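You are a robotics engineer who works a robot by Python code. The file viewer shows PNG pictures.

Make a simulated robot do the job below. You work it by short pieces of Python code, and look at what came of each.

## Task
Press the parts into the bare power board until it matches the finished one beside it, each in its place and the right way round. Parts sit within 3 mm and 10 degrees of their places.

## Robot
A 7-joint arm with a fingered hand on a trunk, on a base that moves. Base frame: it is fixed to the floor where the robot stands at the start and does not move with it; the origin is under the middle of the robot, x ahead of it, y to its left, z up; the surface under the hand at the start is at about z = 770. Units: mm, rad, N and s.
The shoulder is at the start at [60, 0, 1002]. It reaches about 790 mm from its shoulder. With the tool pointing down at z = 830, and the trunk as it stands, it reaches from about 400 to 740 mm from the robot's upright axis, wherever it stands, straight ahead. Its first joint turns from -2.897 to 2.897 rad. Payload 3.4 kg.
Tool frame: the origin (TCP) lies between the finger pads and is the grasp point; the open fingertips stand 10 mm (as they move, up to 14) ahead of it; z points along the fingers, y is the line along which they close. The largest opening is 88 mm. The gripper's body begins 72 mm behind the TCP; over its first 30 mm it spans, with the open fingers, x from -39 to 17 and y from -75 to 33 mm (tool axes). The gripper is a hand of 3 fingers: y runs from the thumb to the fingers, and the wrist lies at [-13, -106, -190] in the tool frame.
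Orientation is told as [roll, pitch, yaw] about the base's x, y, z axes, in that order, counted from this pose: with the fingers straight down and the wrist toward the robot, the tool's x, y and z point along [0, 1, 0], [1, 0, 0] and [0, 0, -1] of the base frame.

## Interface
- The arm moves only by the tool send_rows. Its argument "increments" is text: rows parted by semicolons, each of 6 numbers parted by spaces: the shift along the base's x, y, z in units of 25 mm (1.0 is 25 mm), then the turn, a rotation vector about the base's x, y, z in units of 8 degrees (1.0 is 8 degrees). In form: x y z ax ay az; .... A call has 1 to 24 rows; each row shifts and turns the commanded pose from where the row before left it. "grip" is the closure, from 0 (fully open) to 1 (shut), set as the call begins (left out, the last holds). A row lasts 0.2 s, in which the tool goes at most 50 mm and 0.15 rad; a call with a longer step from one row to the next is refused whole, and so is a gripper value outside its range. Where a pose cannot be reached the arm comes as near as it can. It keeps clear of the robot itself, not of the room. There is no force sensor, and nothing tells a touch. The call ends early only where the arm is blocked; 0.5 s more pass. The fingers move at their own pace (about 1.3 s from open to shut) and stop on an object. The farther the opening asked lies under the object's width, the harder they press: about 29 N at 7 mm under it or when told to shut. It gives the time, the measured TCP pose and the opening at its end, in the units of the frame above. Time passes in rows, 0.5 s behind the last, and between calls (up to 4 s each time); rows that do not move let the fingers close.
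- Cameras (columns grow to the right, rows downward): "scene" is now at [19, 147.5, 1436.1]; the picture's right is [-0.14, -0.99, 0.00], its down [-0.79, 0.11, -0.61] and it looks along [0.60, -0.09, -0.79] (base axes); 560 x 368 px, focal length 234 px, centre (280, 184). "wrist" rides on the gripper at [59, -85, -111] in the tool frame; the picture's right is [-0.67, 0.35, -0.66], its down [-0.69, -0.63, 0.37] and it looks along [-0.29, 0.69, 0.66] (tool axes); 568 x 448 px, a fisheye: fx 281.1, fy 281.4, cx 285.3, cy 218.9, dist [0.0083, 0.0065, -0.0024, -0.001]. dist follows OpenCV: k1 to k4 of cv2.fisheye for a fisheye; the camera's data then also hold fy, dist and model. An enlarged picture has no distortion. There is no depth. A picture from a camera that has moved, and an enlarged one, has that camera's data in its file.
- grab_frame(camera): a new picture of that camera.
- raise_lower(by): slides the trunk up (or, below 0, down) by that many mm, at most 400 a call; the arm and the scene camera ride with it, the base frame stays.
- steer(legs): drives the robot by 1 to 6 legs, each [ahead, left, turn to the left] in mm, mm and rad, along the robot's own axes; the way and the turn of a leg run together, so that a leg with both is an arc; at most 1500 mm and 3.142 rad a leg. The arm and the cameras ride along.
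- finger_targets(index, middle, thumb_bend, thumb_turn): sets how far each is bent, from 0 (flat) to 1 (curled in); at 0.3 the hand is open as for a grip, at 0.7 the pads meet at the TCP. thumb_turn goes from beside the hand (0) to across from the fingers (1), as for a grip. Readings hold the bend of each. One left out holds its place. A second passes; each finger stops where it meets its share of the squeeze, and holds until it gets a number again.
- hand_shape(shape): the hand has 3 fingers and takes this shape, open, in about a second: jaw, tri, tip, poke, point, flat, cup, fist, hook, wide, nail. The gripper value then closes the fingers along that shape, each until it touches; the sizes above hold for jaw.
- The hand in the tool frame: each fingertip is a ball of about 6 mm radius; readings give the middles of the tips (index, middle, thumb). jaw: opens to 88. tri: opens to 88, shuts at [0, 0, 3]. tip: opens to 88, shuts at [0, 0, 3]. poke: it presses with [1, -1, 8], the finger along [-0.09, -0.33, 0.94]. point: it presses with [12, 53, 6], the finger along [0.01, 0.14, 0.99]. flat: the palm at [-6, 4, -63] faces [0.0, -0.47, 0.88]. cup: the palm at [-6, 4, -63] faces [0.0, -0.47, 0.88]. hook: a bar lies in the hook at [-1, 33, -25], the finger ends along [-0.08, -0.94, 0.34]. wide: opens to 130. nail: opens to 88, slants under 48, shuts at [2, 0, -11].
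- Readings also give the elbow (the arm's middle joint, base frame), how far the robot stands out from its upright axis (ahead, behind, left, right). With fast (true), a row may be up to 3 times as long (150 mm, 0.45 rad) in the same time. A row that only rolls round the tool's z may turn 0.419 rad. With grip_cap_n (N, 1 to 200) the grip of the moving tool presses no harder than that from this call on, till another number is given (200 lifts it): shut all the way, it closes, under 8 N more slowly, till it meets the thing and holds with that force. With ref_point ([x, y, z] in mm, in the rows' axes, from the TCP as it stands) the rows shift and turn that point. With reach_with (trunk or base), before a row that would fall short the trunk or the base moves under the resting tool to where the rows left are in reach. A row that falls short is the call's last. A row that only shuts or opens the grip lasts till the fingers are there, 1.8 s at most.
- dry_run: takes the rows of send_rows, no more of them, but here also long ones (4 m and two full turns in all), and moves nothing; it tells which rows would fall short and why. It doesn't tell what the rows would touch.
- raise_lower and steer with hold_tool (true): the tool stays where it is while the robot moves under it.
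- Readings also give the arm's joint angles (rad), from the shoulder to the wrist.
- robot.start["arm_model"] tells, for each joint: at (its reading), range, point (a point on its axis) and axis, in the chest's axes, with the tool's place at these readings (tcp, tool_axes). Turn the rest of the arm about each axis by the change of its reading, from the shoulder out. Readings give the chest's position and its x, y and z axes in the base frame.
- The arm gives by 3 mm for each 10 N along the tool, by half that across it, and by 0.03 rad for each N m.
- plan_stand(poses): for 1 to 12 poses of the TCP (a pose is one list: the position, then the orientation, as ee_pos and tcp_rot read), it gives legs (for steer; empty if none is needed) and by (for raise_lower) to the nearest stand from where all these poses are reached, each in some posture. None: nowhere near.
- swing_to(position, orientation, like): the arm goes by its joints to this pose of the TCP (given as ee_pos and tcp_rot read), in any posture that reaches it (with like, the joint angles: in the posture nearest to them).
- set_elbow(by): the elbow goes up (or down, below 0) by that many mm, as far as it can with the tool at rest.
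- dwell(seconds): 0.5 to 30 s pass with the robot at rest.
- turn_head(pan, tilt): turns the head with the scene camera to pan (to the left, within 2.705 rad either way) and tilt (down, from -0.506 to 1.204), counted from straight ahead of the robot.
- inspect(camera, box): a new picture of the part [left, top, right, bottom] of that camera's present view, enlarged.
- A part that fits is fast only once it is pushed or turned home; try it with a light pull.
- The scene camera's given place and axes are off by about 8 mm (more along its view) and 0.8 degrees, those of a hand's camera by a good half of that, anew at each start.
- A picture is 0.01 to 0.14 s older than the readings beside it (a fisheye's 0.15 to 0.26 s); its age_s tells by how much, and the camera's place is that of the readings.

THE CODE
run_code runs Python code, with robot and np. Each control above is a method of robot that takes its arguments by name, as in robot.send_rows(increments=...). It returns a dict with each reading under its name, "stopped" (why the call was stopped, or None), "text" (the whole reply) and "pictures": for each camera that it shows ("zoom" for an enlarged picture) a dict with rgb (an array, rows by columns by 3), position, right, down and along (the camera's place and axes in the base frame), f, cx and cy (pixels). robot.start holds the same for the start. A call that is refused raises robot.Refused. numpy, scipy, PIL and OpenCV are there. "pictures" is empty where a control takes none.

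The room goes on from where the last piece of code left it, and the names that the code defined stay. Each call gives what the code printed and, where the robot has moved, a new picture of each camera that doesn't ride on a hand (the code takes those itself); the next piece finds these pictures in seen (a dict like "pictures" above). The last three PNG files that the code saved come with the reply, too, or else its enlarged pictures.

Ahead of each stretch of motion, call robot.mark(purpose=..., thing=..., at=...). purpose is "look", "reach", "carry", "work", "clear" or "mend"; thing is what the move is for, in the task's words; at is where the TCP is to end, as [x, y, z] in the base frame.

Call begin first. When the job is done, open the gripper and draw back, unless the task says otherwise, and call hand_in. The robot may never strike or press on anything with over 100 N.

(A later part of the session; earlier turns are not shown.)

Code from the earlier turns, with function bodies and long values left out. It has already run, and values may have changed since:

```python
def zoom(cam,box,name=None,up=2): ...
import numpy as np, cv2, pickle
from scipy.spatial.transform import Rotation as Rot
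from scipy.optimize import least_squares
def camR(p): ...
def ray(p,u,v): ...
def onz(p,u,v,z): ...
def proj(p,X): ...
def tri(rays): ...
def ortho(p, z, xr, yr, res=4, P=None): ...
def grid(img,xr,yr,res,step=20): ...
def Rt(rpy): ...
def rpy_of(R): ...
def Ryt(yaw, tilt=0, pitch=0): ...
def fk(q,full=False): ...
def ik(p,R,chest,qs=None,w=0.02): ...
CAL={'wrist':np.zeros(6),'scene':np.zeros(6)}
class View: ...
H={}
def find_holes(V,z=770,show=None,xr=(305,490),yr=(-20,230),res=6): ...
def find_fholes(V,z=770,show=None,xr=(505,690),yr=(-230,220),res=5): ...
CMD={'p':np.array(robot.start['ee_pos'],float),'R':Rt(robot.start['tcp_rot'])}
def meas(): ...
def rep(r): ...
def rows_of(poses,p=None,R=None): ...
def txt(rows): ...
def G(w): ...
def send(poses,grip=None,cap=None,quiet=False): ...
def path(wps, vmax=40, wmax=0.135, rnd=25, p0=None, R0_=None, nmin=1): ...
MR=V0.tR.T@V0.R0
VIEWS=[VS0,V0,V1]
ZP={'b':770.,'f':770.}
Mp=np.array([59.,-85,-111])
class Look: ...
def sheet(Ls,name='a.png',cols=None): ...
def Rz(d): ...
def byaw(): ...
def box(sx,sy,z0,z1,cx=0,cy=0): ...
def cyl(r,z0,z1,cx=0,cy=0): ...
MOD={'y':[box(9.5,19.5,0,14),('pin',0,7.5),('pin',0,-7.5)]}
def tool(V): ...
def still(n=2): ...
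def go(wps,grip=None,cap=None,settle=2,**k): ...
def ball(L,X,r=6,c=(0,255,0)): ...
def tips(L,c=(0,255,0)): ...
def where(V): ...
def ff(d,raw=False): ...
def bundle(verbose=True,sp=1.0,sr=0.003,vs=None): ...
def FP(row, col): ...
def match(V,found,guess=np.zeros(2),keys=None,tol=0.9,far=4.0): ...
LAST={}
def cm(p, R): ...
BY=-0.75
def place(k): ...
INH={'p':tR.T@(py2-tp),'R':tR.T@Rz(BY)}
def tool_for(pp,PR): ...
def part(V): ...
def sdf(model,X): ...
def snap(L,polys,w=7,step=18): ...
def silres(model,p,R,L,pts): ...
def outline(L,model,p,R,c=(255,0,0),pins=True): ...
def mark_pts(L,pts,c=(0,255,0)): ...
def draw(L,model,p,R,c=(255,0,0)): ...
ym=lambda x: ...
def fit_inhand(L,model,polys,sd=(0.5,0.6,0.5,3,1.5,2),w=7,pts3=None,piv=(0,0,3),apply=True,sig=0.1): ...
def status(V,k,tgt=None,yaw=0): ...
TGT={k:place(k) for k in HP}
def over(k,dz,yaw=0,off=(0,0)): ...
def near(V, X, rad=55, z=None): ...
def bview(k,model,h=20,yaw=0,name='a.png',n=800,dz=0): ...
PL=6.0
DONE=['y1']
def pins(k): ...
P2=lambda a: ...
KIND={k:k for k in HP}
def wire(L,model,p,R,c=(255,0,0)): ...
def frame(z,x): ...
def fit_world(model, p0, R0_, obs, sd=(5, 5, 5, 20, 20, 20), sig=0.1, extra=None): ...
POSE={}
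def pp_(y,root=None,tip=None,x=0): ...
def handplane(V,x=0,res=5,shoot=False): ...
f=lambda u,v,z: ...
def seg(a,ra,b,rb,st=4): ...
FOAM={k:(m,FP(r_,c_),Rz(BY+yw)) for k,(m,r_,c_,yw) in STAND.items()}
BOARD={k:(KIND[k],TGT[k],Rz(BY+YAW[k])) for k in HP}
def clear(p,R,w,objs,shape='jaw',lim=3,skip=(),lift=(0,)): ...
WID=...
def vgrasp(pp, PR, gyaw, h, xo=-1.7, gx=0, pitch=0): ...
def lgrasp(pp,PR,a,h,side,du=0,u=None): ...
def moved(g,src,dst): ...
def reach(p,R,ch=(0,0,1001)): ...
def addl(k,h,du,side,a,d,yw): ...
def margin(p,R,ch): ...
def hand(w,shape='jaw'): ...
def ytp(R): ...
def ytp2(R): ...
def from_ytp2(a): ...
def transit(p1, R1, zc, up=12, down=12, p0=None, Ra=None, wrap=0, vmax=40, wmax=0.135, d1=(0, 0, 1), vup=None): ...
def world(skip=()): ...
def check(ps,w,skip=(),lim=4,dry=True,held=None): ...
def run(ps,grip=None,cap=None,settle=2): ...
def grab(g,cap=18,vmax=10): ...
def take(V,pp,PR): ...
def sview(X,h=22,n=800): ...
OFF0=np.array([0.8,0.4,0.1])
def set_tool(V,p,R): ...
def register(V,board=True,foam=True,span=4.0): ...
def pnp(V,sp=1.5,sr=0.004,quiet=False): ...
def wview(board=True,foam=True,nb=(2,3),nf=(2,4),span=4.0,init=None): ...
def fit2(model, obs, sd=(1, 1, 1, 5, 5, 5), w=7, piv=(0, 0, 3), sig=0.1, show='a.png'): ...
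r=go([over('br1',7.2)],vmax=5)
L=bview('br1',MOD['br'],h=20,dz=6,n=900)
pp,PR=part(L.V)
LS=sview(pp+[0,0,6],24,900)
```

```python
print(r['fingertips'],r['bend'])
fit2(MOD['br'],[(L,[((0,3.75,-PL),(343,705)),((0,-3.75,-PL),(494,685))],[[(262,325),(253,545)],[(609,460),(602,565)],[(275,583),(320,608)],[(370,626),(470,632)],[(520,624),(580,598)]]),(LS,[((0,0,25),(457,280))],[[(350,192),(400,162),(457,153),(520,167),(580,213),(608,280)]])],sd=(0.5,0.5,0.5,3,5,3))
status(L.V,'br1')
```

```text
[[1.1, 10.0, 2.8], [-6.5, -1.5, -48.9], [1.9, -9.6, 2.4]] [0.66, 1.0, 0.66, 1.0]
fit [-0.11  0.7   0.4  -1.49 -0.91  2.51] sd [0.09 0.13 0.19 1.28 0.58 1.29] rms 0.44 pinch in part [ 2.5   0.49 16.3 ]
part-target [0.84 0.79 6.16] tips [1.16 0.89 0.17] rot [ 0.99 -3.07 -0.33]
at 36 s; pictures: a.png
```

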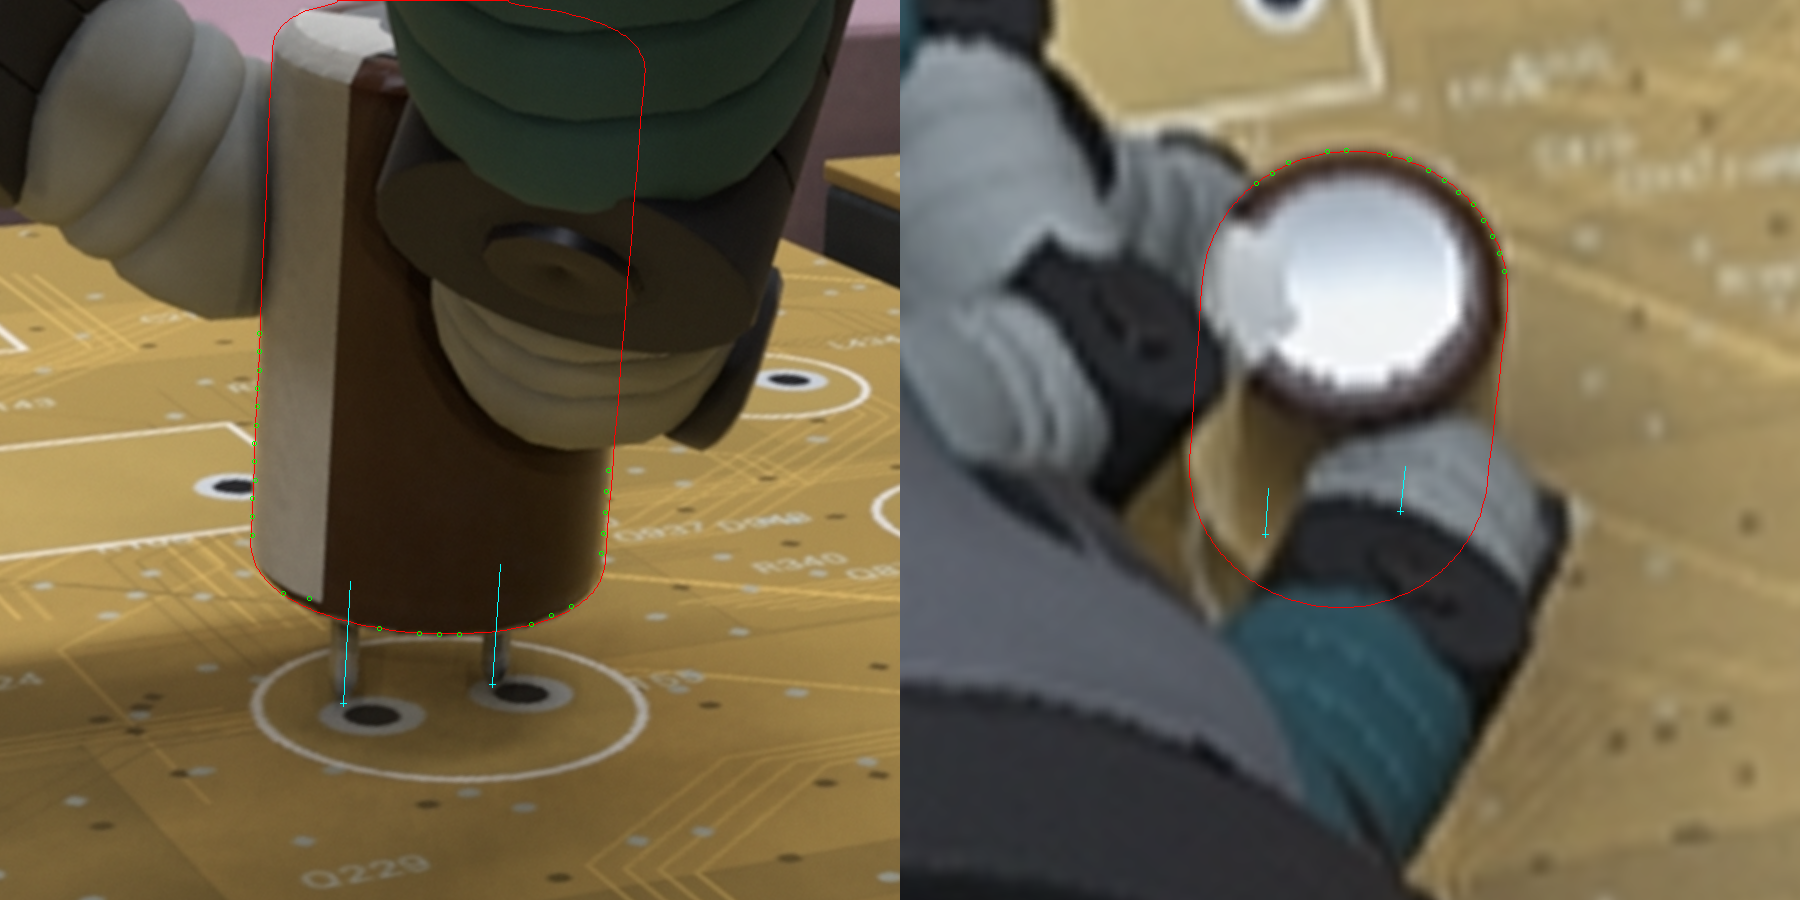

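```python
r=go([over('br1',7.0)],vmax=3); print(r['fingertips'],r['bend'])
L=bview('br1',MOD['br'],h=20,dz=6,n=900)
pp,PR=part(L.V); LS=sview(pp+[0,0,6],24,900); outline(LS,MOD['br'],pp,PR); sheet([L,LS])
```

```text
t 36.7 pos [387.9  67.8 795.7] rpy [-44.98  -0.8   29.22] w 9.8 err [ 0.23 -0.04  1.47] [ 0.11 -0.08 -0.03] stopped None
[[1.1, 10.0, 2.8], [-6.5, -1.5, -48.9], [1.5, -9.4, 1.6]] [0.67, 1.0, 0.66, 1.0]
pnp n 35 rms 0.26 max 0.9 sd [0.03 0.03 0.01]
tool [389.45  67.22 796.9 ] [-45.14  -1.05  29.57] minus cmd [ 1.78 -0.62  2.67] [ 0.09 -0.38  0.31]
part-target [ 0.11 -0.37  6.51] tips [ 0.12 -0.39  0.51] rot [-0.2  -0.06 -0.03]
pnp n 32 rms 0.09 max 0.3 sd [1.29 1.23 0.32]
at 37 s; pictures: scene, a.png
```

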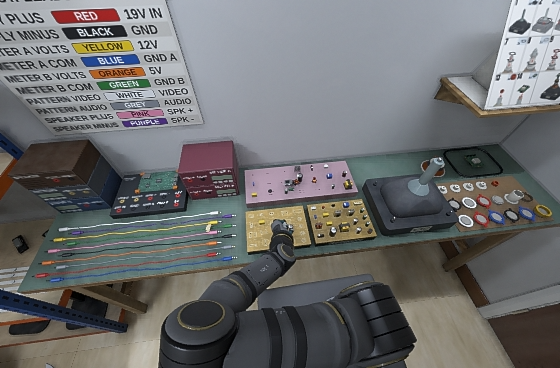

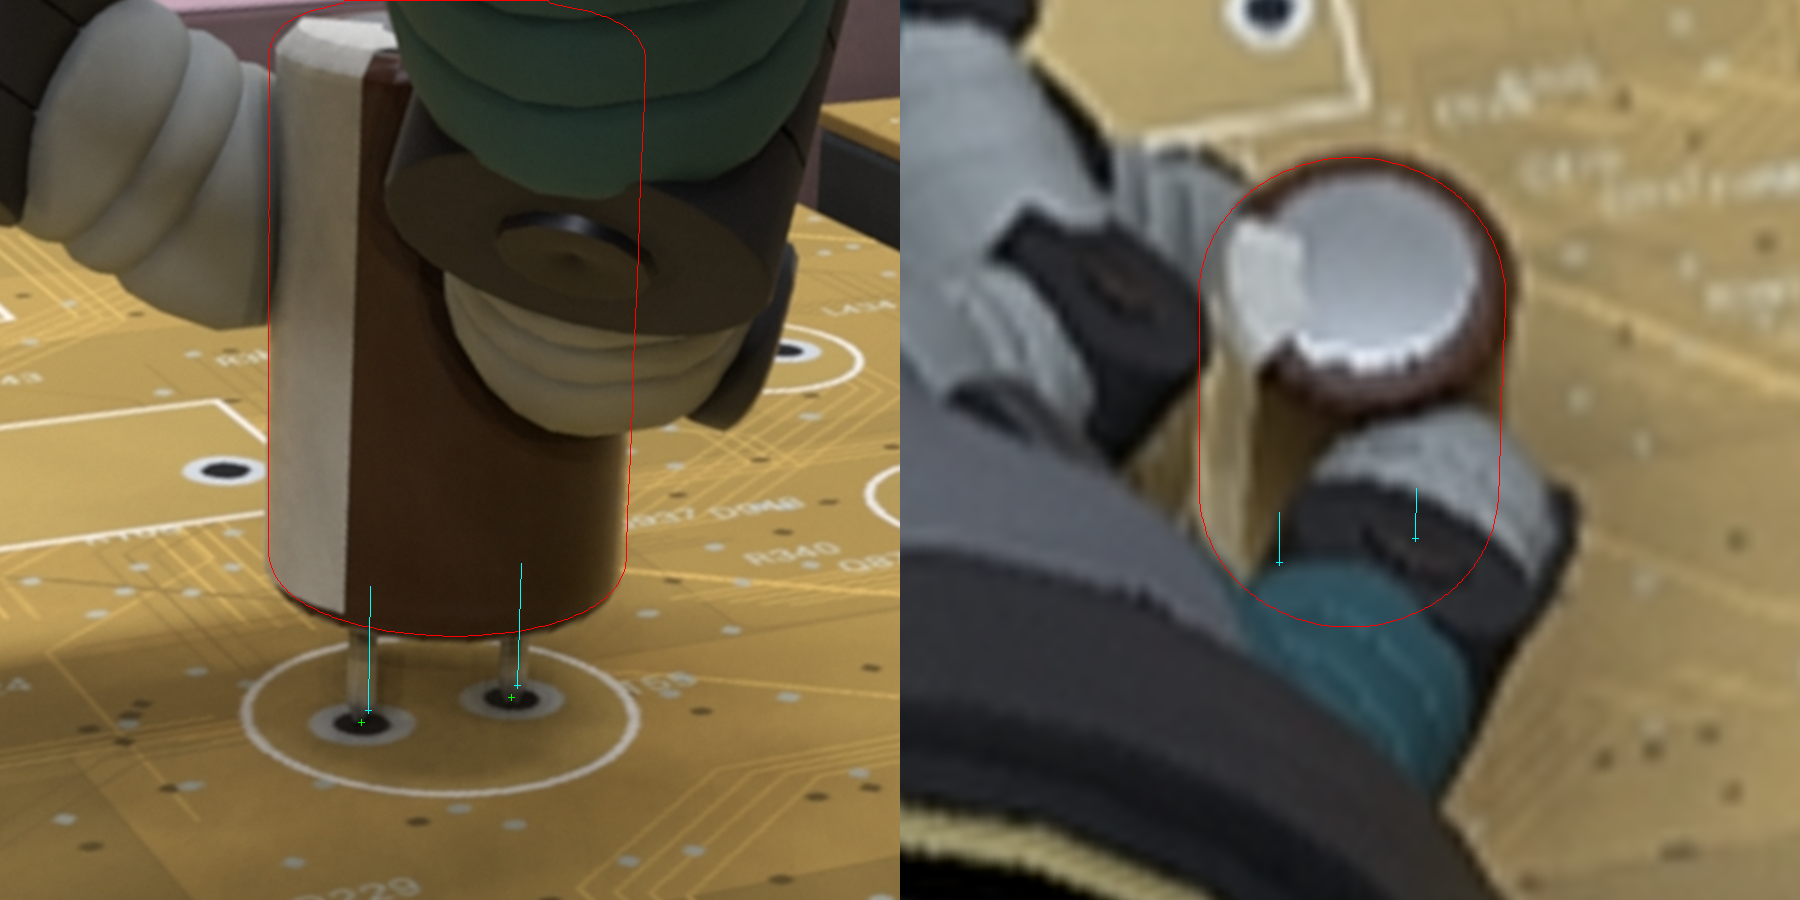

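```python
def seatview(k,yaw=0,h=20,dz=6,scene=False,n=800,foam=False):
    V=wview(foam=foam,init=tool(LAST['V'])[0]-LAST['V'].cmd[0],span=6); pp,PR=status(V,k,yaw=yaw); m=MOD[KIND[k]]
    L=Look(V,TGT[k]+[0,0,dz+3],h=h,n=n); outline(L,m,pp,PR,pins=False); outline(L,m,TGT[k],Rz(BY+yaw),(0,0,255),False); Ls=[L]
    if scene:
        LS=sview(TGT[k]+[0,0,dz+3],h+4,n); outline(LS,m,TGT[k],Rz(BY+yaw),(0,0,255),False); Ls.append(LS)
    sheet(Ls); return L
def push(d,dxy=(0,0),v=2): 
    r=go([(CMD['p']+[dxy[0],dxy[1],-d],CMD['R'])],vmax=v,settle=1); print(r['fingertips']); return r
robot.mark(purpose='work',thing='brown capacitor',at=list(tool_for(TGT['br1'],Rz(BY))[0]))
push(6,(-0.1,0.3))
L=seatview('br1',scene=True)
```

```text
t 38.0 pos [388.7  68.2 790.8] rpy [-45.15  -0.69  29.22] w 9.9 err [1.13 0.06 2.57] [-0.09 -0.06 -0.03] stopped None
[[1.1, 10.0, 2.8], [-6.5, -1.5, -48.9], [0.1, -9.4, 2.3]]
pnp n 34 rms 0.28 max 1.2 sd [0.03 0.03 0.01]
tool [389.73  68.09 792.95] [-45.05  -0.85  29.37] minus cmd [ 2.15 -0.06  4.72] [ 0.08 -0.16  0.11]
part-target [0.3  0.5  2.57] tips [ 0.29  0.48 -3.43] rot [-0.21  0.16 -0.23]
pnp n 33 rms 0.12 max 0.5 sd [1.29 1.22 0.32]
at 38 s; pictures: scene, a.png
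```

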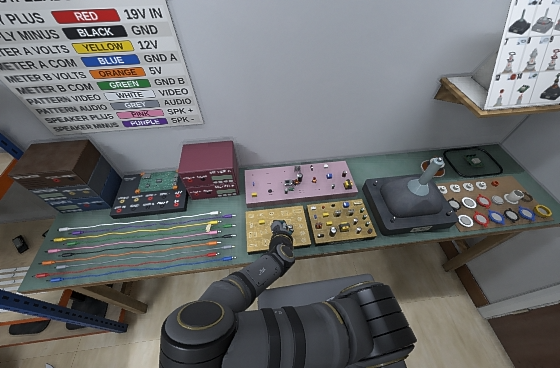

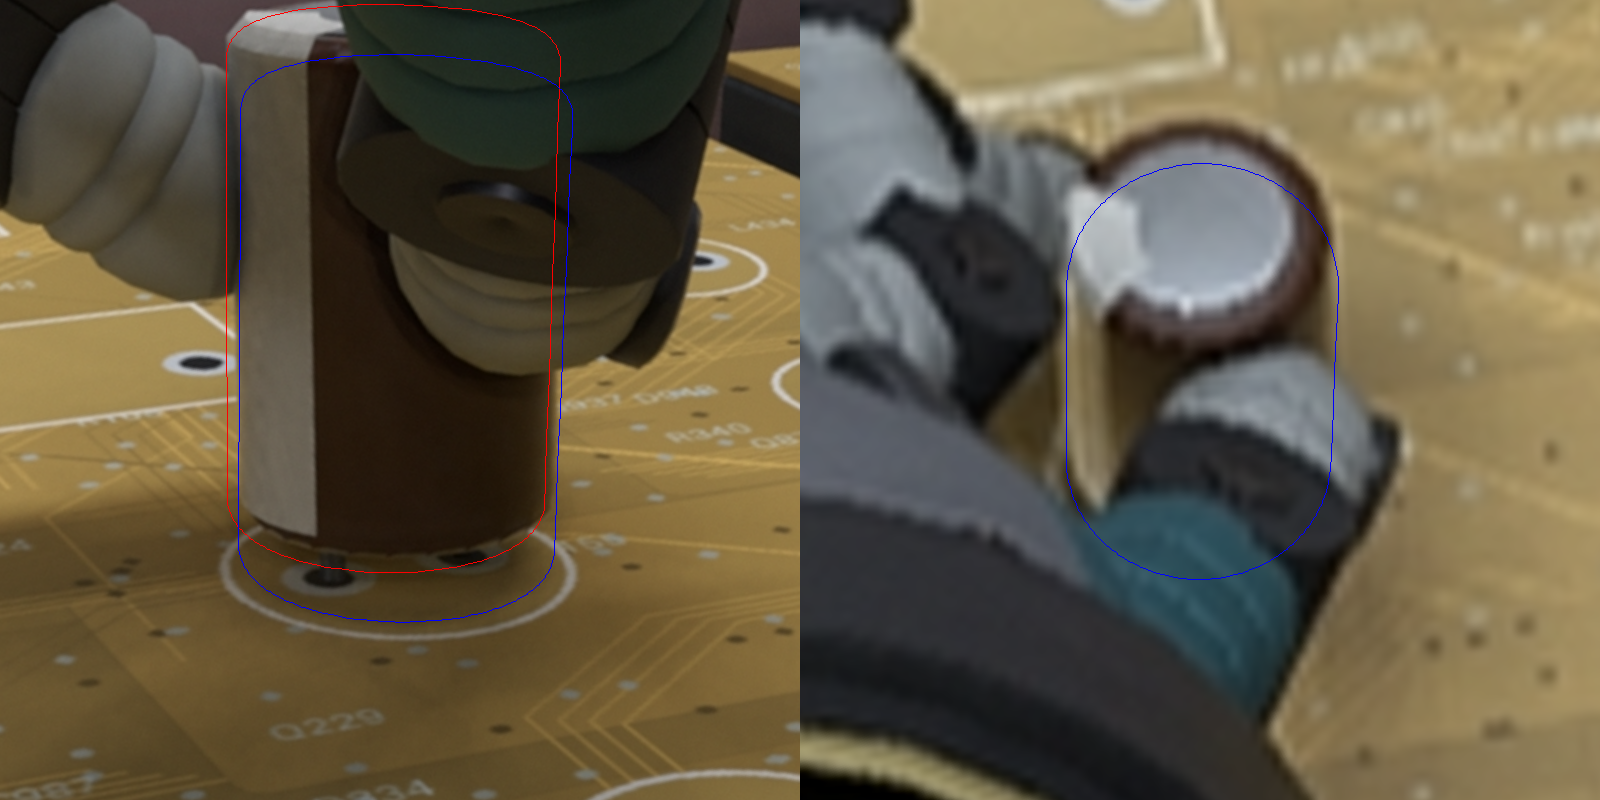

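```python
push(6,(-0.2,-0.7))
L=seatview('br1',scene=True)
```

```text
t 39.3 pos [387.9  67.9 788.1] rpy [-45.03  -0.97  29.11] w 10.2 err [0.53 0.46 5.87] [ 0.14 -0.26 -0.14] stopped None
[[1.1, 10.0, 2.8], [-6.5, -1.5, -48.9], [-1.4, -10.3, 1.5]]
pnp n 31 rms 0.50 max 1.2 sd [0.03 0.03 0.01]
tool [389.16  68.26 788.9 ] [-45.11  -0.97  29.29] minus cmd [1.78 0.82 6.68] [ 0.07 -0.29  0.04]
part-target [-0.23  0.68 -1.48] tips [-0.23  0.65 -7.48] rot [-0.22  0.03 -0.31]
pnp n 33 rms 0.11 max 0.3 sd [1.29 1.23 0.32]
at 39 s; pictures: scene, a.png
```

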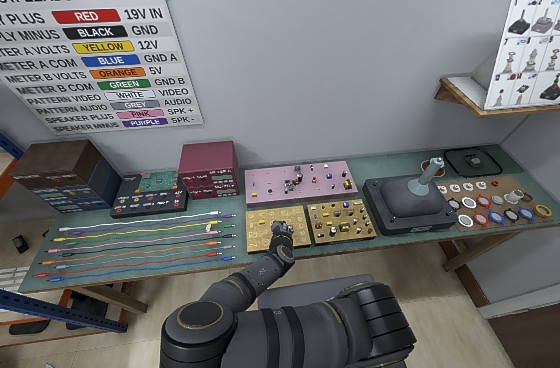

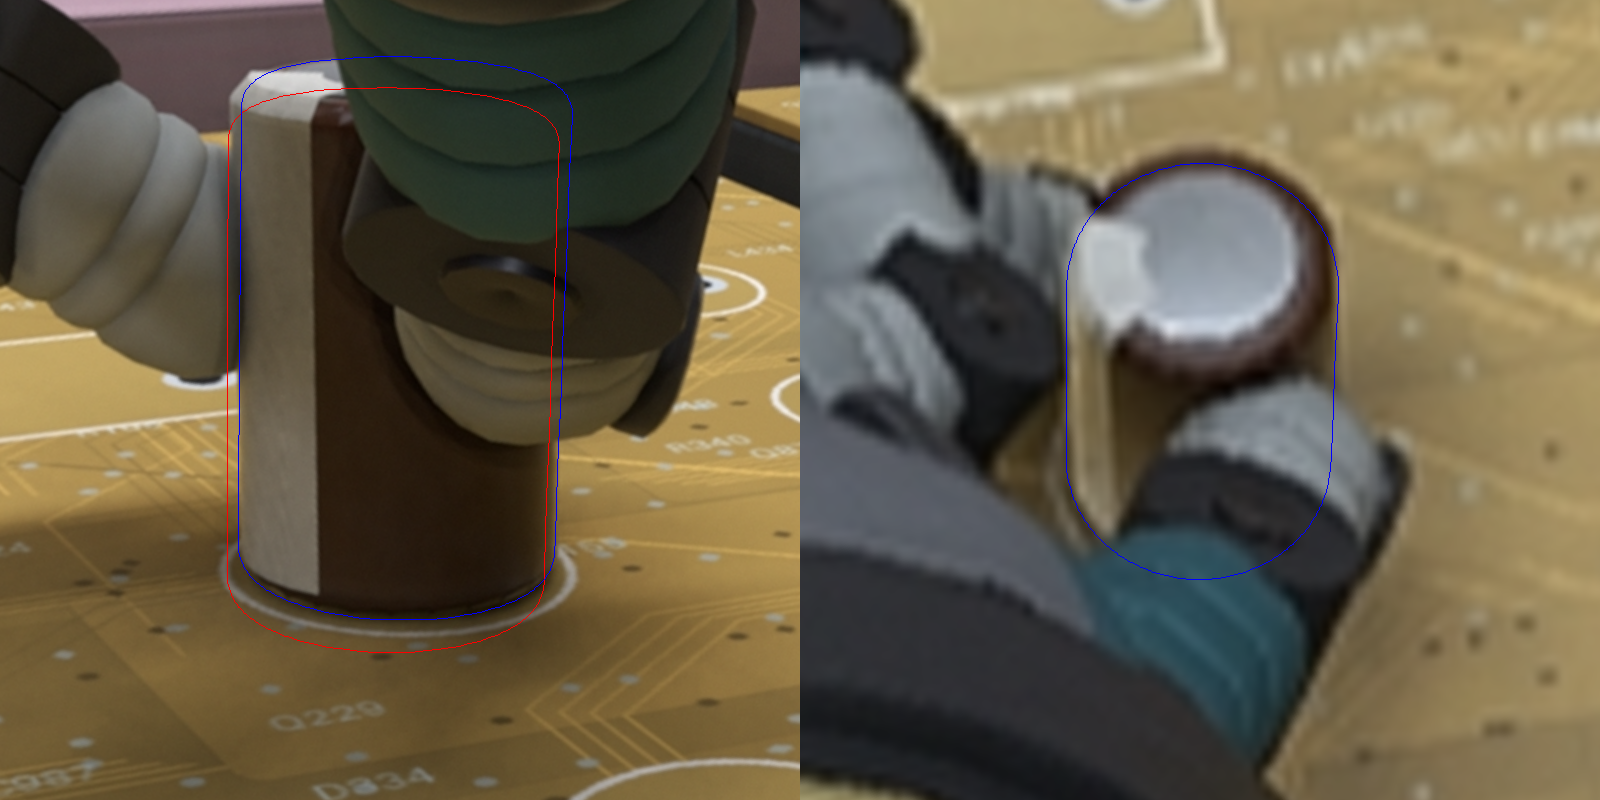

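```python
push(1.5,(-0.9,-0.3))
L=seatview('br1',scene=True); L.im.save('b.png')
push(-7.0,(0.2,0.2),v=3)
L=seatview('br1',scene=True)
```

```text
t 40.2 pos [387.6  67.9 787.6] rpy [-45.03  -0.97  29.11] w 10.6 err [1.13 0.76 6.87] [ 0.14 -0.26 -0.14] stopped None
[[1.1, 10.0, 2.8], [-6.5, -1.5, -48.9], [0.1, -8.9, 2.1]]
pnp n 31 rms 0.31 max 1.0 sd [0.03 0.03 0.01]
tool [389.2   68.24 788.2 ] [-45.1   -1.05  29.24] minus cmd [2.73 1.1  7.47] [ 0.12 -0.36 -0.01]
part-target [-0.16  0.67 -2.19] tips [-0.15  0.65 -8.19] rot [-0.16 -0.04 -0.36]
pnp n 33 rms 0.11 max 0.3 sd [1.29 1.23 0.32]
t 41.3 pos [388.6  68.1 789.6] rpy [-45.03  -0.8   29.22] w 10.6 err [1.93 0.76 1.87] [ 0.06 -0.11 -0.03] stopped None
[[1.1, 10.0, 2.8], [-6.5, -1.5, -48.9], [2.4, -10.9, 2.6]]
pnp n 32 rms 0.28 max 0.8 sd [0.03 0.03 0.01]
tool [389.15  67.65 790.02] [-45.05  -0.86  29.38] minus cmd [2.48 0.31 2.29] [ 0.08 -0.17  0.13]
part-target [-0.27  0.07 -0.36] tips [-0.28  0.05 -6.36] rot [-0.21  0.15 -0.22]
pnp n 33 rms 0.10 max 0.3 sd [1.29 1.22 0.32]
at 41 s; pictures: scene, b.png, a.png
```

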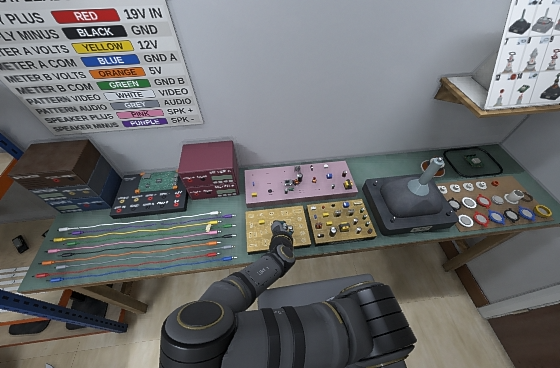

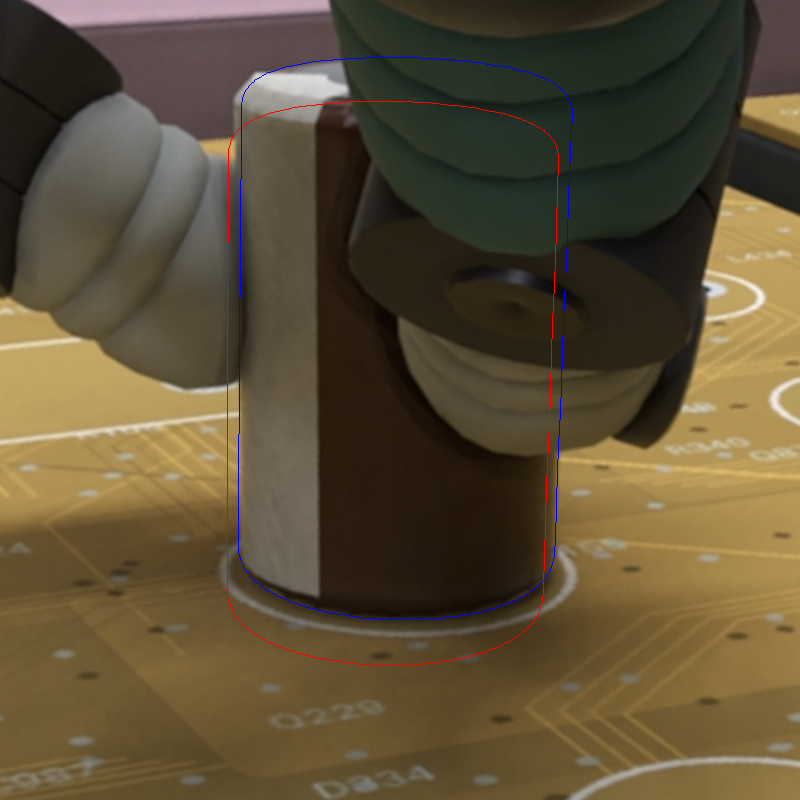

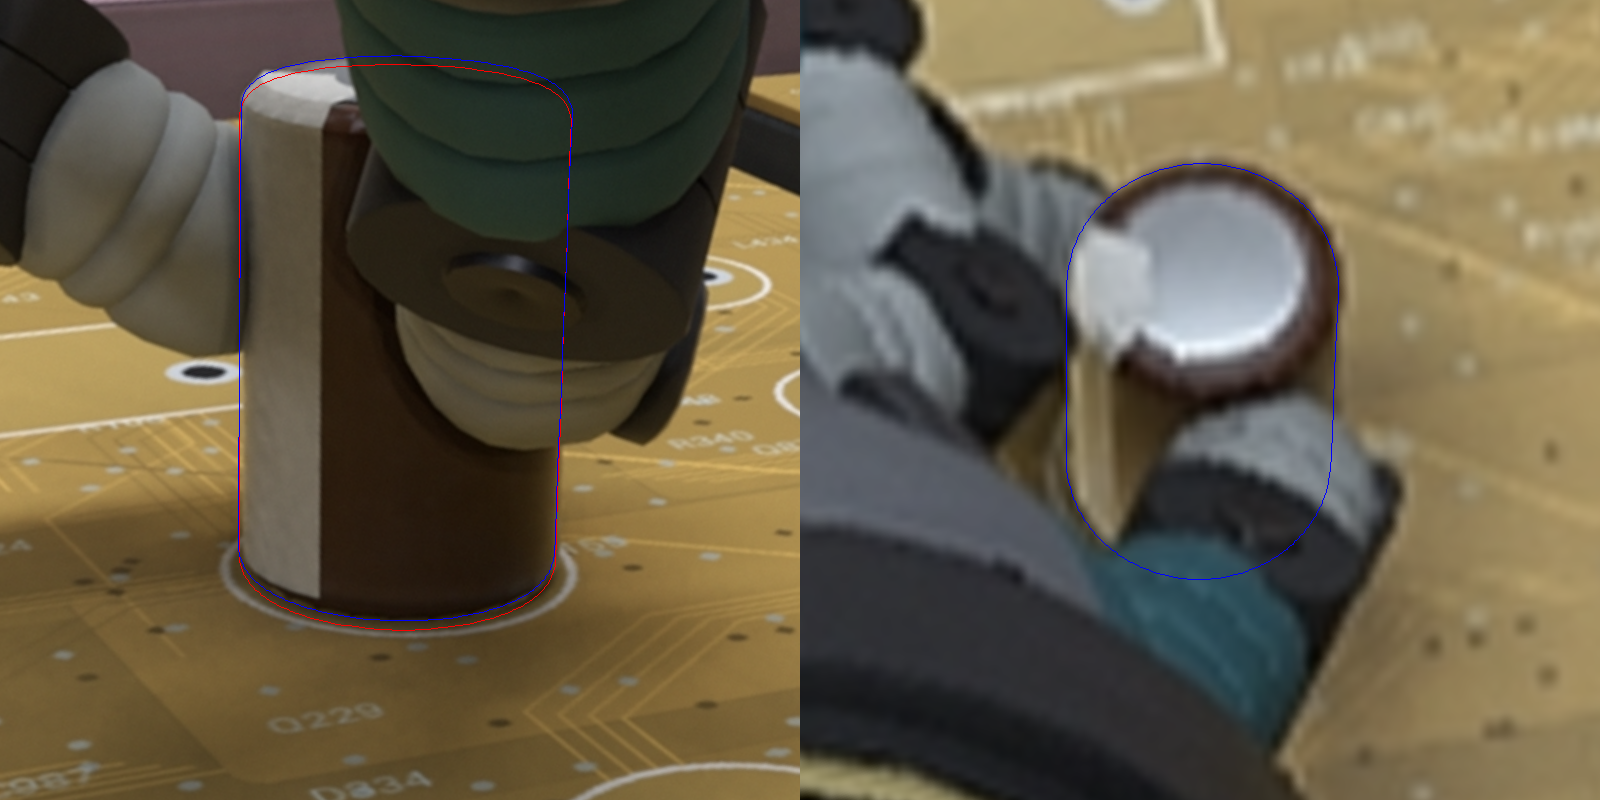

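```python
DONE.append('br1')
def opts(k,hs_,du,side,As,dsts,skip=(),wo=6,extra=()):
    _,pp,PR=FOAM[k+'L']
    for h in hs_:
        for a in As:
            g=lgrasp(pp,PR,a,h,side,du); print(k,'h',h,'a',a,'pick',clear(*g,WID[k]+wo,world([k+'L',*skip]),'tip',2.5),reach(*g,ch=(0,0,1082)))
            for d,yw in dsts:
                g2=moved(g,(pp,PR),(TGT[d],Rz(BY+yw))); print('     ->',d,yw,ytp2(g2[1]),reach(*g2,ch=(0,0,1082)),clear(*g2,WID[k]+wo,{**world([k+'L',*skip]),**{e:BOARD[e] for e in extra}},'tip',2.5))
opts('hs',(10,14,18),-1,-1,(30,38,45),[('hs1',0)])
opts('choke',(14,),0,-1,(35,45,50),[('choke',0)],['hsL'],extra=['hs1'])
opts('g',(13,),.8,1,(40,50),[('g1',0),('g2',0),('g3',0)],['hsL','chokeL','gA'],extra=['hs1'])
opts('drum',(9,),0,-1,(40,50),[('drum',180)],['fuse'],extra=['hs1'])
```

```text
hs h 10 a 30 pick {'gL': -0.7} 0
     -> hs1 0 [ 90.07   0.   -60.  ] 0 {}
hs h 10 a 38 pick {'gL': -1.0} 0
     -> hs1 0 [ 90.07   0.   -52.  ] 0 {}
hs h 10 a 45 pick {'big': 0.9, 'gL': -1.3} 0
     -> hs1 0 [ 90.07   0.   -45.  ] 0 {}
hs h 14 a 30 pick {'gL': -2.2} 0
     -> hs1 0 [ 90.07   0.   -60.  ] 0 {}
hs h 14 a 38 pick {'gL': -2.2} 0
     -> hs1 0 [ 90.07   0.   -52.  ] 0 {}
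hs h 14 a 45 pick {'big': -1.2, 'gL': -2.2} 0
     -> hs1 0 [ 90.07   0.   -45.  ] 0 {}
hs h 18 a 30 pick {'gL': -1.8} 0
     -> hs1 0 [ 90.07   0.   -60.  ] 0 {}
hs h 18 a 38 pick {'big': 0.9, 'gL': -1.9} 0
     -> hs1 0 [ 90.07   0.   -52.  ] 0 {}
hs h 18 a 45 pick {'big': -2.9, 'gL': -1.9} 0
     -> hs1 0 [ 90.07   0.   -45.  ] 0 {}
choke h 14 a 35 pick {'big': -11.9, 'foam': 2.0} 0
     -> choke 0 [ 89.6   0.  -55. ] 0 {}
choke h 14 a 45 pick {'big': -9.2, 'foam': 1.9} 0
     -> choke 0 [ 89.6   0.  -45. ] 0 {}
choke h 14 a 50 pick {'big': -8.1, 'foam': 1.9} 0
     -> choke 0 [ 89.6   0.  -40. ] 0 {}
g h 13 a 40 pick {'foam': -0.9} 0
     -> g1 0 [-134.55    0.     50.  ] 0 {}
     -> g2 0 [-134.55    0.     50.  ] 0 {'Bbr1': 1.6}
     -> g3 0 [-134.55    0.     50.  ] 0 {'Bbr1': -2.4}
g h 13 a 50 pick {'foam': -0.9} 0
     -> g1 0 [-134.55   -0.     40.  ] 0 {}
     -> g2 0 [-134.55   -0.     40.  ] 0 {}
     -> g3 0 [-134.55   -0.     40.  ] 0 {'Bbr1': -0.7}
drum h 9 a 40 pick {'foam': 0.9} 0
     -> drum 180 [-122.16    0.    -50.  ] 0 {'board': 2.5}
drum h 9 a 50 pick {'foam': 0.9} 0
     -> drum 180 [-122.16    0.    -40.  ] 0 {'board': 2.5}
at 41 s; pictures: none, as the robot has not moved
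```

```python
def release(w,thing,dz=0,rows=3):
    robot.mark(purpose='clear',thing=thing,at=list(CMD['p']+[0,0,25]))
    send([(CMD['p']+[0,0,dz],CMD['R'])]*1,grip=G(w),quiet=True)
def cm0(p,R): return np.array(p,float)-OFF0,R
_,pp,PR=FOAM['hsL']
gh=lgrasp(pp,PR,38,10,-1,-1.5); gh=(gh[0]+gh[1]@[0,1.5,0],gh[1]); print(gh[0],ytp2(gh[1]),clear(*gh,30,world(),'tip',4))
ps=transit(*cm0(gh[0]+[0,0,20],gh[1]),865,up=25,down=10); check(ps,30,lim=3)
```

```text
[591.67  42.96 789.74] [-5.57  0.   29.57] {'gL': -0.5, 'hsL': 1.2, 'foam': 3.9}
15 rows; near: {}
every row is in reach
fingertips at the last pose, as now bent (base frame): [[603.0, 43.0, 808.0], [588.0, 12.0, 849.0], [582.0, 45.0, 809.0]]
at 41 s; pictures: scene
```

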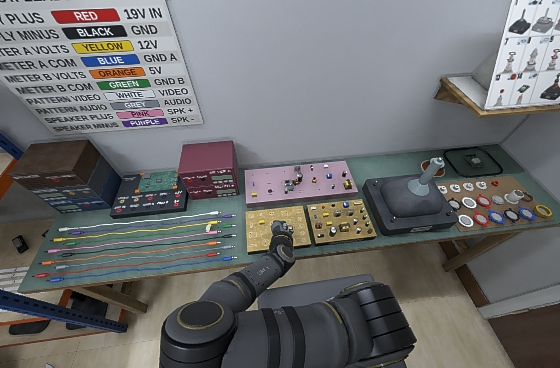

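```python
gh=lgrasp(pp,PR,42,10,-1,-1.5); gh=(gh[0]+gh[1]@[0,2,0],gh[1])
release(30,'brown capacitor')
ps=transit(*cm0(gh[0]+[0,0,17],gh[1]),865,up=25,down=10)
robot.mark(purpose='reach',thing='heat sink',at=list(gh[0]))
r=run(ps); print(r['joint angles'],r['fingertips'],r['chest position'])
V=wview()
tp,tR=tool(V); L=Look(V,tp+[0,0,-10],h=38,n=900); tips(L); outline(L,MOD['hs'],*POSE['hs']); outline(L,MOD['g'],*POSE['g'])
LS=sview(tp+[0,0,-10],38,900); 
for t in V.tips: ball(LS,tp+tR@t)
sheet([L,LS])
```

```text
t 47.5 pos [592.2  42.2 806.9] rpy [33.46  0.34 -5.61] w 31.5 err [ 0.85 -0.12  0.37] [-0.07  0.35 -0.04] stopped None
[0.782, 1.197, 0.803, 1.648, -0.63, -0.005, 0.34] [[0.5, 20.9, 3.1], [-7.2, -2.9, -38.6], [0.0, -22.4, 1.7]] [0.4, 0.7, 1082.5]
pnp n 22 rms 0.68 max 4.7 sd [0.06 0.04 0.03]
tool [594.03  44.19 805.63] [33.59  0.34 -5.56] minus cmd [ 2.68  1.87 -0.89] [0.06 0.33 0.01]
pnp n 41 rms 0.10 max 0.3 sd [1.18 1.15 0.3 ]
at 47 s; pictures: scene, a.png
```

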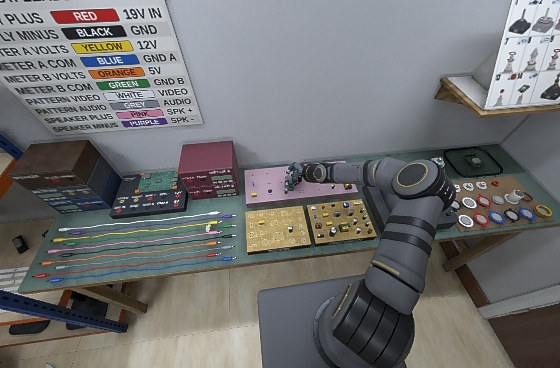

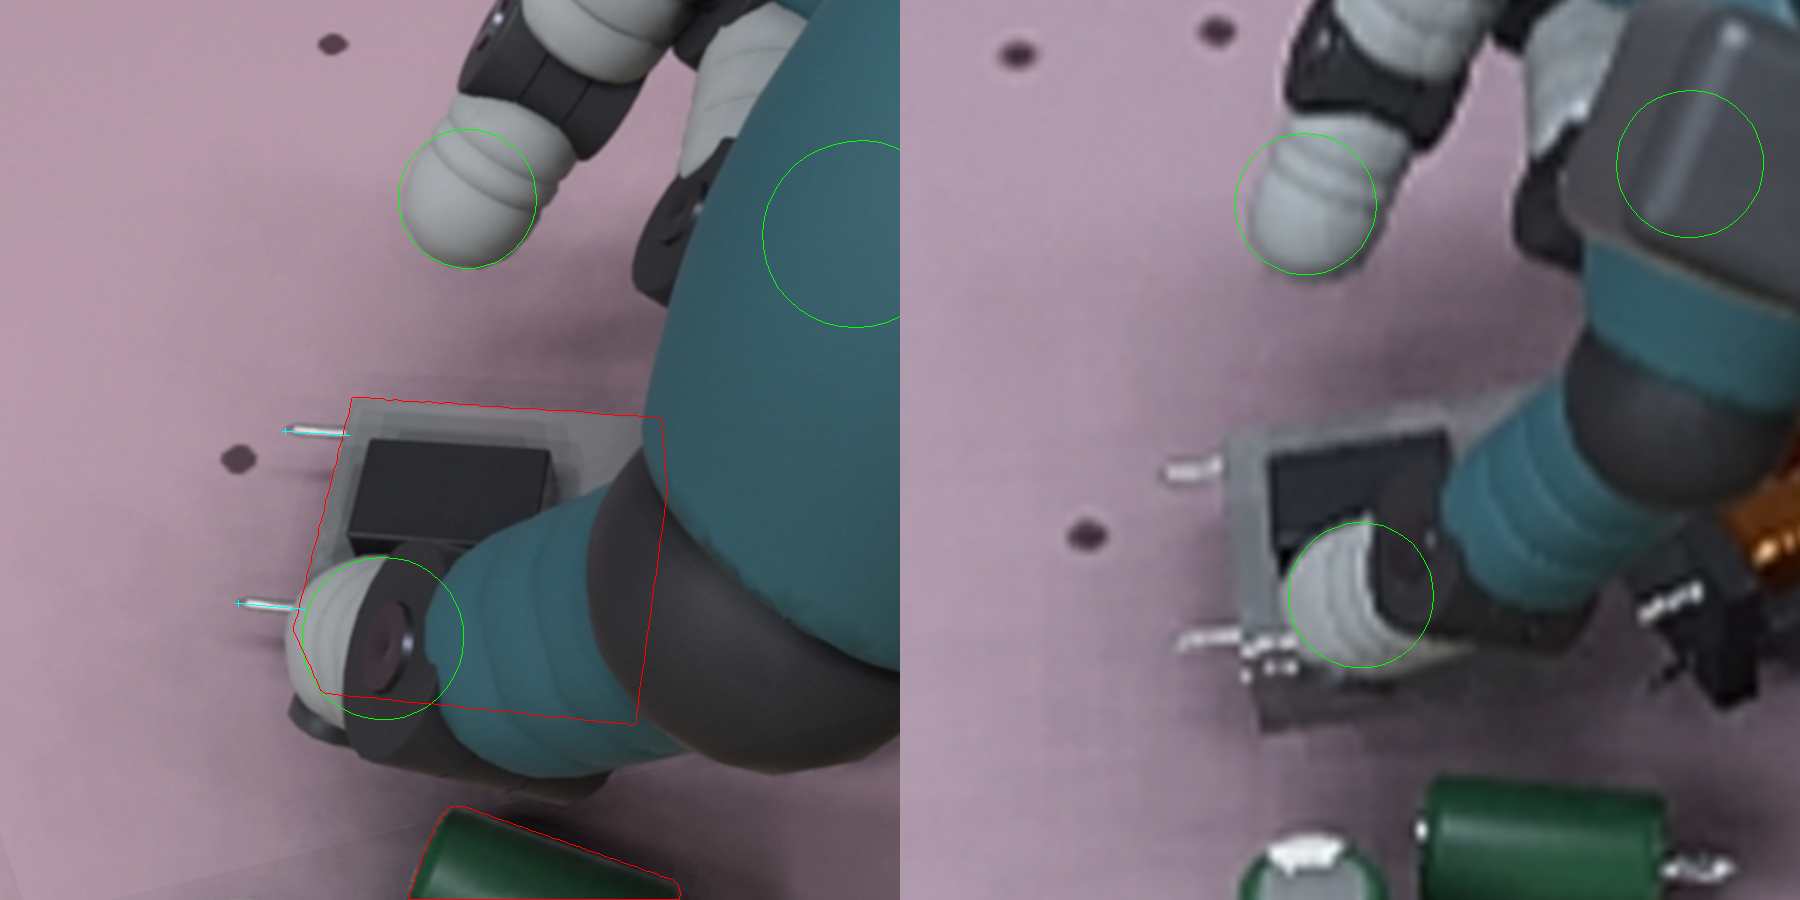

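```python
gh=lgrasp(pp,PR,42,9.3,-1,-1.5); gh=(gh[0]+gh[1]@[0,2.7,0],gh[1])
go([cm(*gh)],vmax=7,settle=1)
V=wview()
tp,tR=tool(V); L=Look(V,tp,h=34,n=900); tips(L); outline(L,MOD['hs'],*POSE['hs']); outline(L,MOD['g'],*POSE['g']); sheet([L])
```

```text
t 48.6 pos [593.1  40.1 790.9] rpy [33.63 -0.11 -5.61] w 31.5 err [ 2.87 -1.37  0.49] [ 0.11  0.21 -0.03] stopped None
pnp n 23 rms 0.65 max 2.1 sd [0.05 0.04 0.03]
tool [592.22  43.65 792.33] [33.59 -0.17 -5.59] minus cmd [1.99 2.18 1.92] [ 0.06  0.16 -0.01]
at 49 s; pictures: scene, a.png
```

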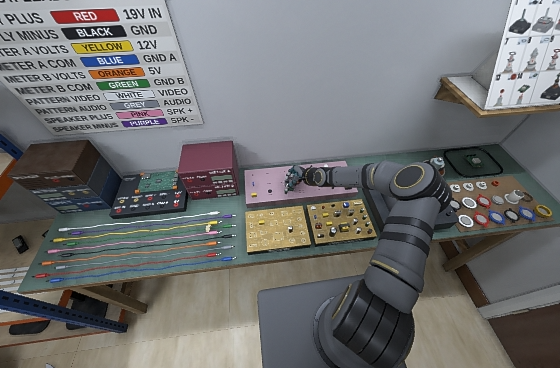

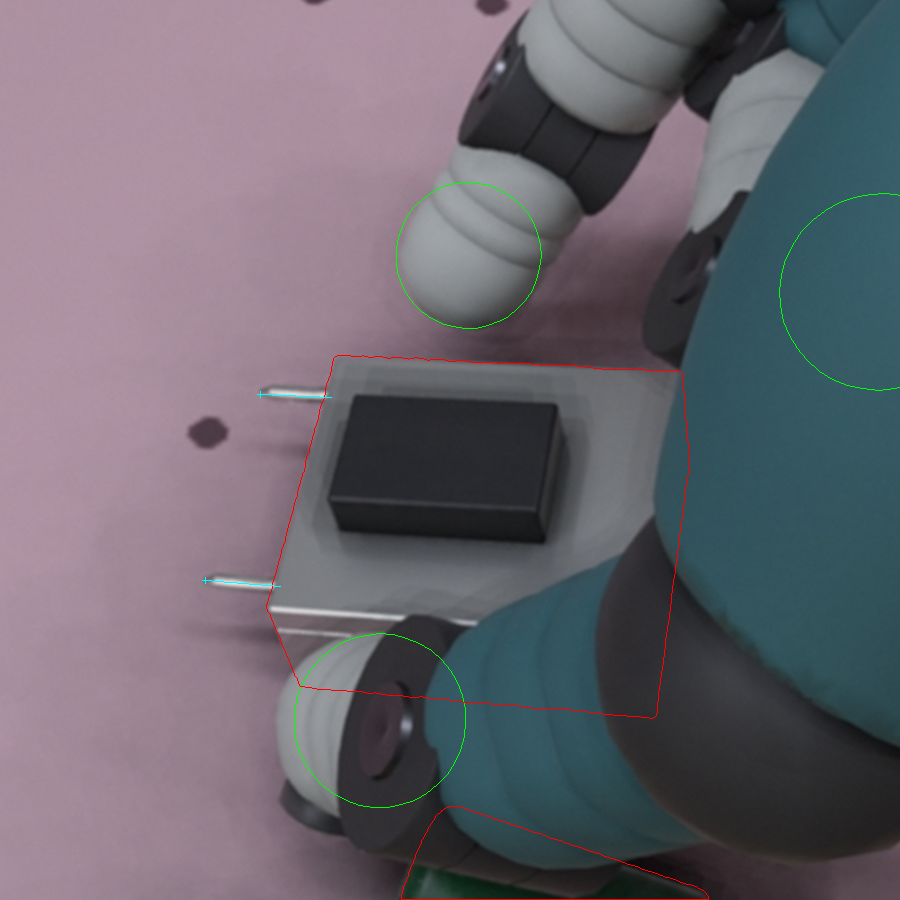

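```python
print(gh[0]-tp)
go([cm(*gh)],vmax=5,settle=0)
send(still(1),grip=1,cap=18,quiet=True); r=send(still(2)); print(r['fingertips'],r['bend'])
V=wview(); take(V,*POSE['hs'])
tp,tR=tool(V); L=Look(V,tp,h=26,n=900); tips(L); outline(L,MOD['hs'],*POSE['hs']); outline(L,MOD['g'],*POSE['g']); sheet([L])
```

```text
[ 0.69 -0.3  -2.81]
t 49.5 pos [592.1  42.  788.2] rpy [33.63 -0.11 -5.61] w 31.5 err [1.18 0.83 0.59] [ 0.12  0.04 -0.06] stopped None
t 51.6 pos [592.   42.2 787.9] rpy [33.63 -0.11 -5.61] w 20.1 err [1.08 1.03 0.29] [ 0.12  0.04 -0.06] stopped None
[[-0.4, 14.6, 3.2], [-6.4, -3.1, -48.3], [1.6, -16.7, 2.2]] [0.62, 1.0, 0.61, 1.0]
pnp n 22 rms 0.51 max 1.7 sd [0.05 0.03 0.02]
tool [592.82  43.43 786.59] [33.53 -0.18 -5.56] minus cmd [ 1.9   2.27 -1.02] [ 0.01 -0.01 -0.  ]
in hand [ 9.48 -2.6   5.8 ]
at 52 s; pictures: scene, a.png
```

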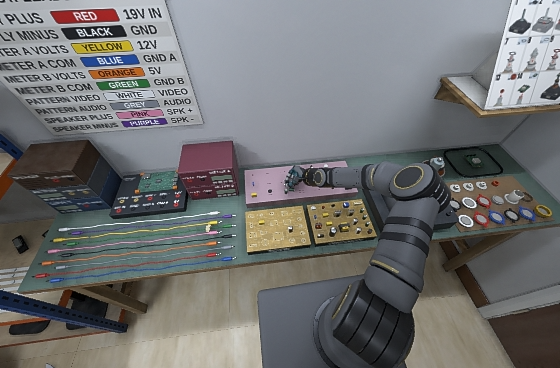

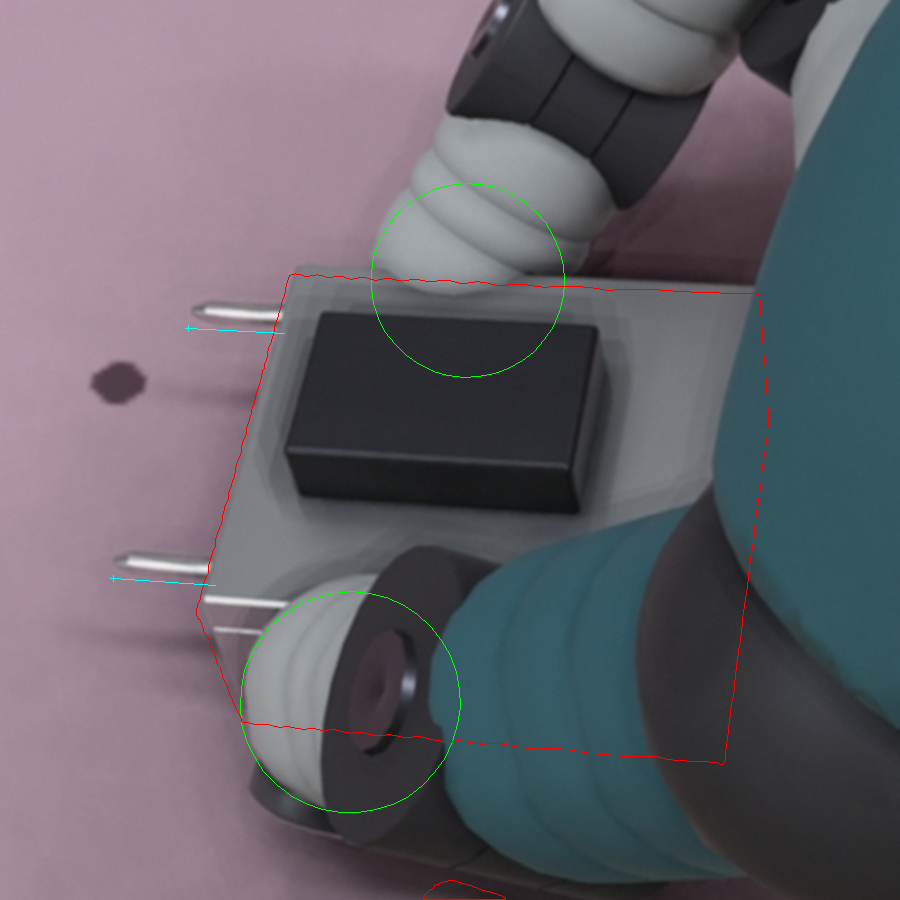

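```python
def go(wps,grip=None,cap=None,settle=4,**k):
    ps=path(wps,**k); return send(ps+[ps[-1]]*settle,grip,cap)
def run(ps,grip=None,cap=None,settle=4): return send(ps+[ps[-1]]*settle,grip,cap)
def push(d,dxy=(0,0),v=2): 
    r=go([(CMD['p']+[dxy[0],dxy[1],-d],CMD['R'])],vmax=v); print(r['fingertips']); return r
MOD['hs']=[box(11.5,24,0,28,4.25,0),box(4.5,11,4,20,-3.75,0)]+P2(9)
TR=[(-6,5.5,4),(-6,5.5,20),(-6,-5.5,4),(-6,-5.5,20)]
fit2(MOD['hs'],[(L,pp_(9,None,(189,310))+pp_(-9,None,(112,561))+[((-1.5,12,0),(297,266)),((-1.5,-12,0),(204,597))],[[(310,266),(370,269)],[(600,278),(750,286)]])],sd=(.5,1.5,.5,3,4,3))
tp,tR=tool(V); pp,PR=part(V)
for X,uv in zip(TR,[(321,311),(597,326),(287,447),(570,464)]):
    o,d=L.ray(*uv); o=(o-pp)@PR; d=d@PR; print(o+d*(-6-o[0])/d[0])
g=tool_for(TGT['hs1'],Rz(BY)); print(g[0],ytp2(g[1]),clear(*g,30,world(['hsL']),'tip',5))
p,R=cm0(*tool_for(TGT['hs1']+[0,0,11],Rz(BY)))
ps=transit(p,R,860,up=28,down=15,vup=4); check(ps,20,['hsL'],held=(10,12,28))
```

```text
fit [ 0.26  0.83 -0.3   0.55  1.05  0.13] sd [0.17 0.34 0.44 0.64 0.57 0.39] rms 0.67 pinch in part [4.63 1.85 8.93]
[-6.    4.79  4.  ]
[-6.    4.78 19.74]
[-6.   -4.81  4.09]
[-6.   -4.71 19.63]
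[427.06 120.55 782.87] [ 90.74  -0.29 -49.08] {'board': 2.4, 'By1': -0.5}
22 rows; near: {'big': (0, 3.9), 'gL': (0, 3.7), 'held-chokeL': (0, 3.0)}
every row is in reach
fingertips at the last pose, as now bent (base frame): [[430.0, 135.0, 792.0], [397.0, 116.0, 831.0], [429.0, 104.0, 792.0]]
at 52 s; pictures: scene, a.png
```

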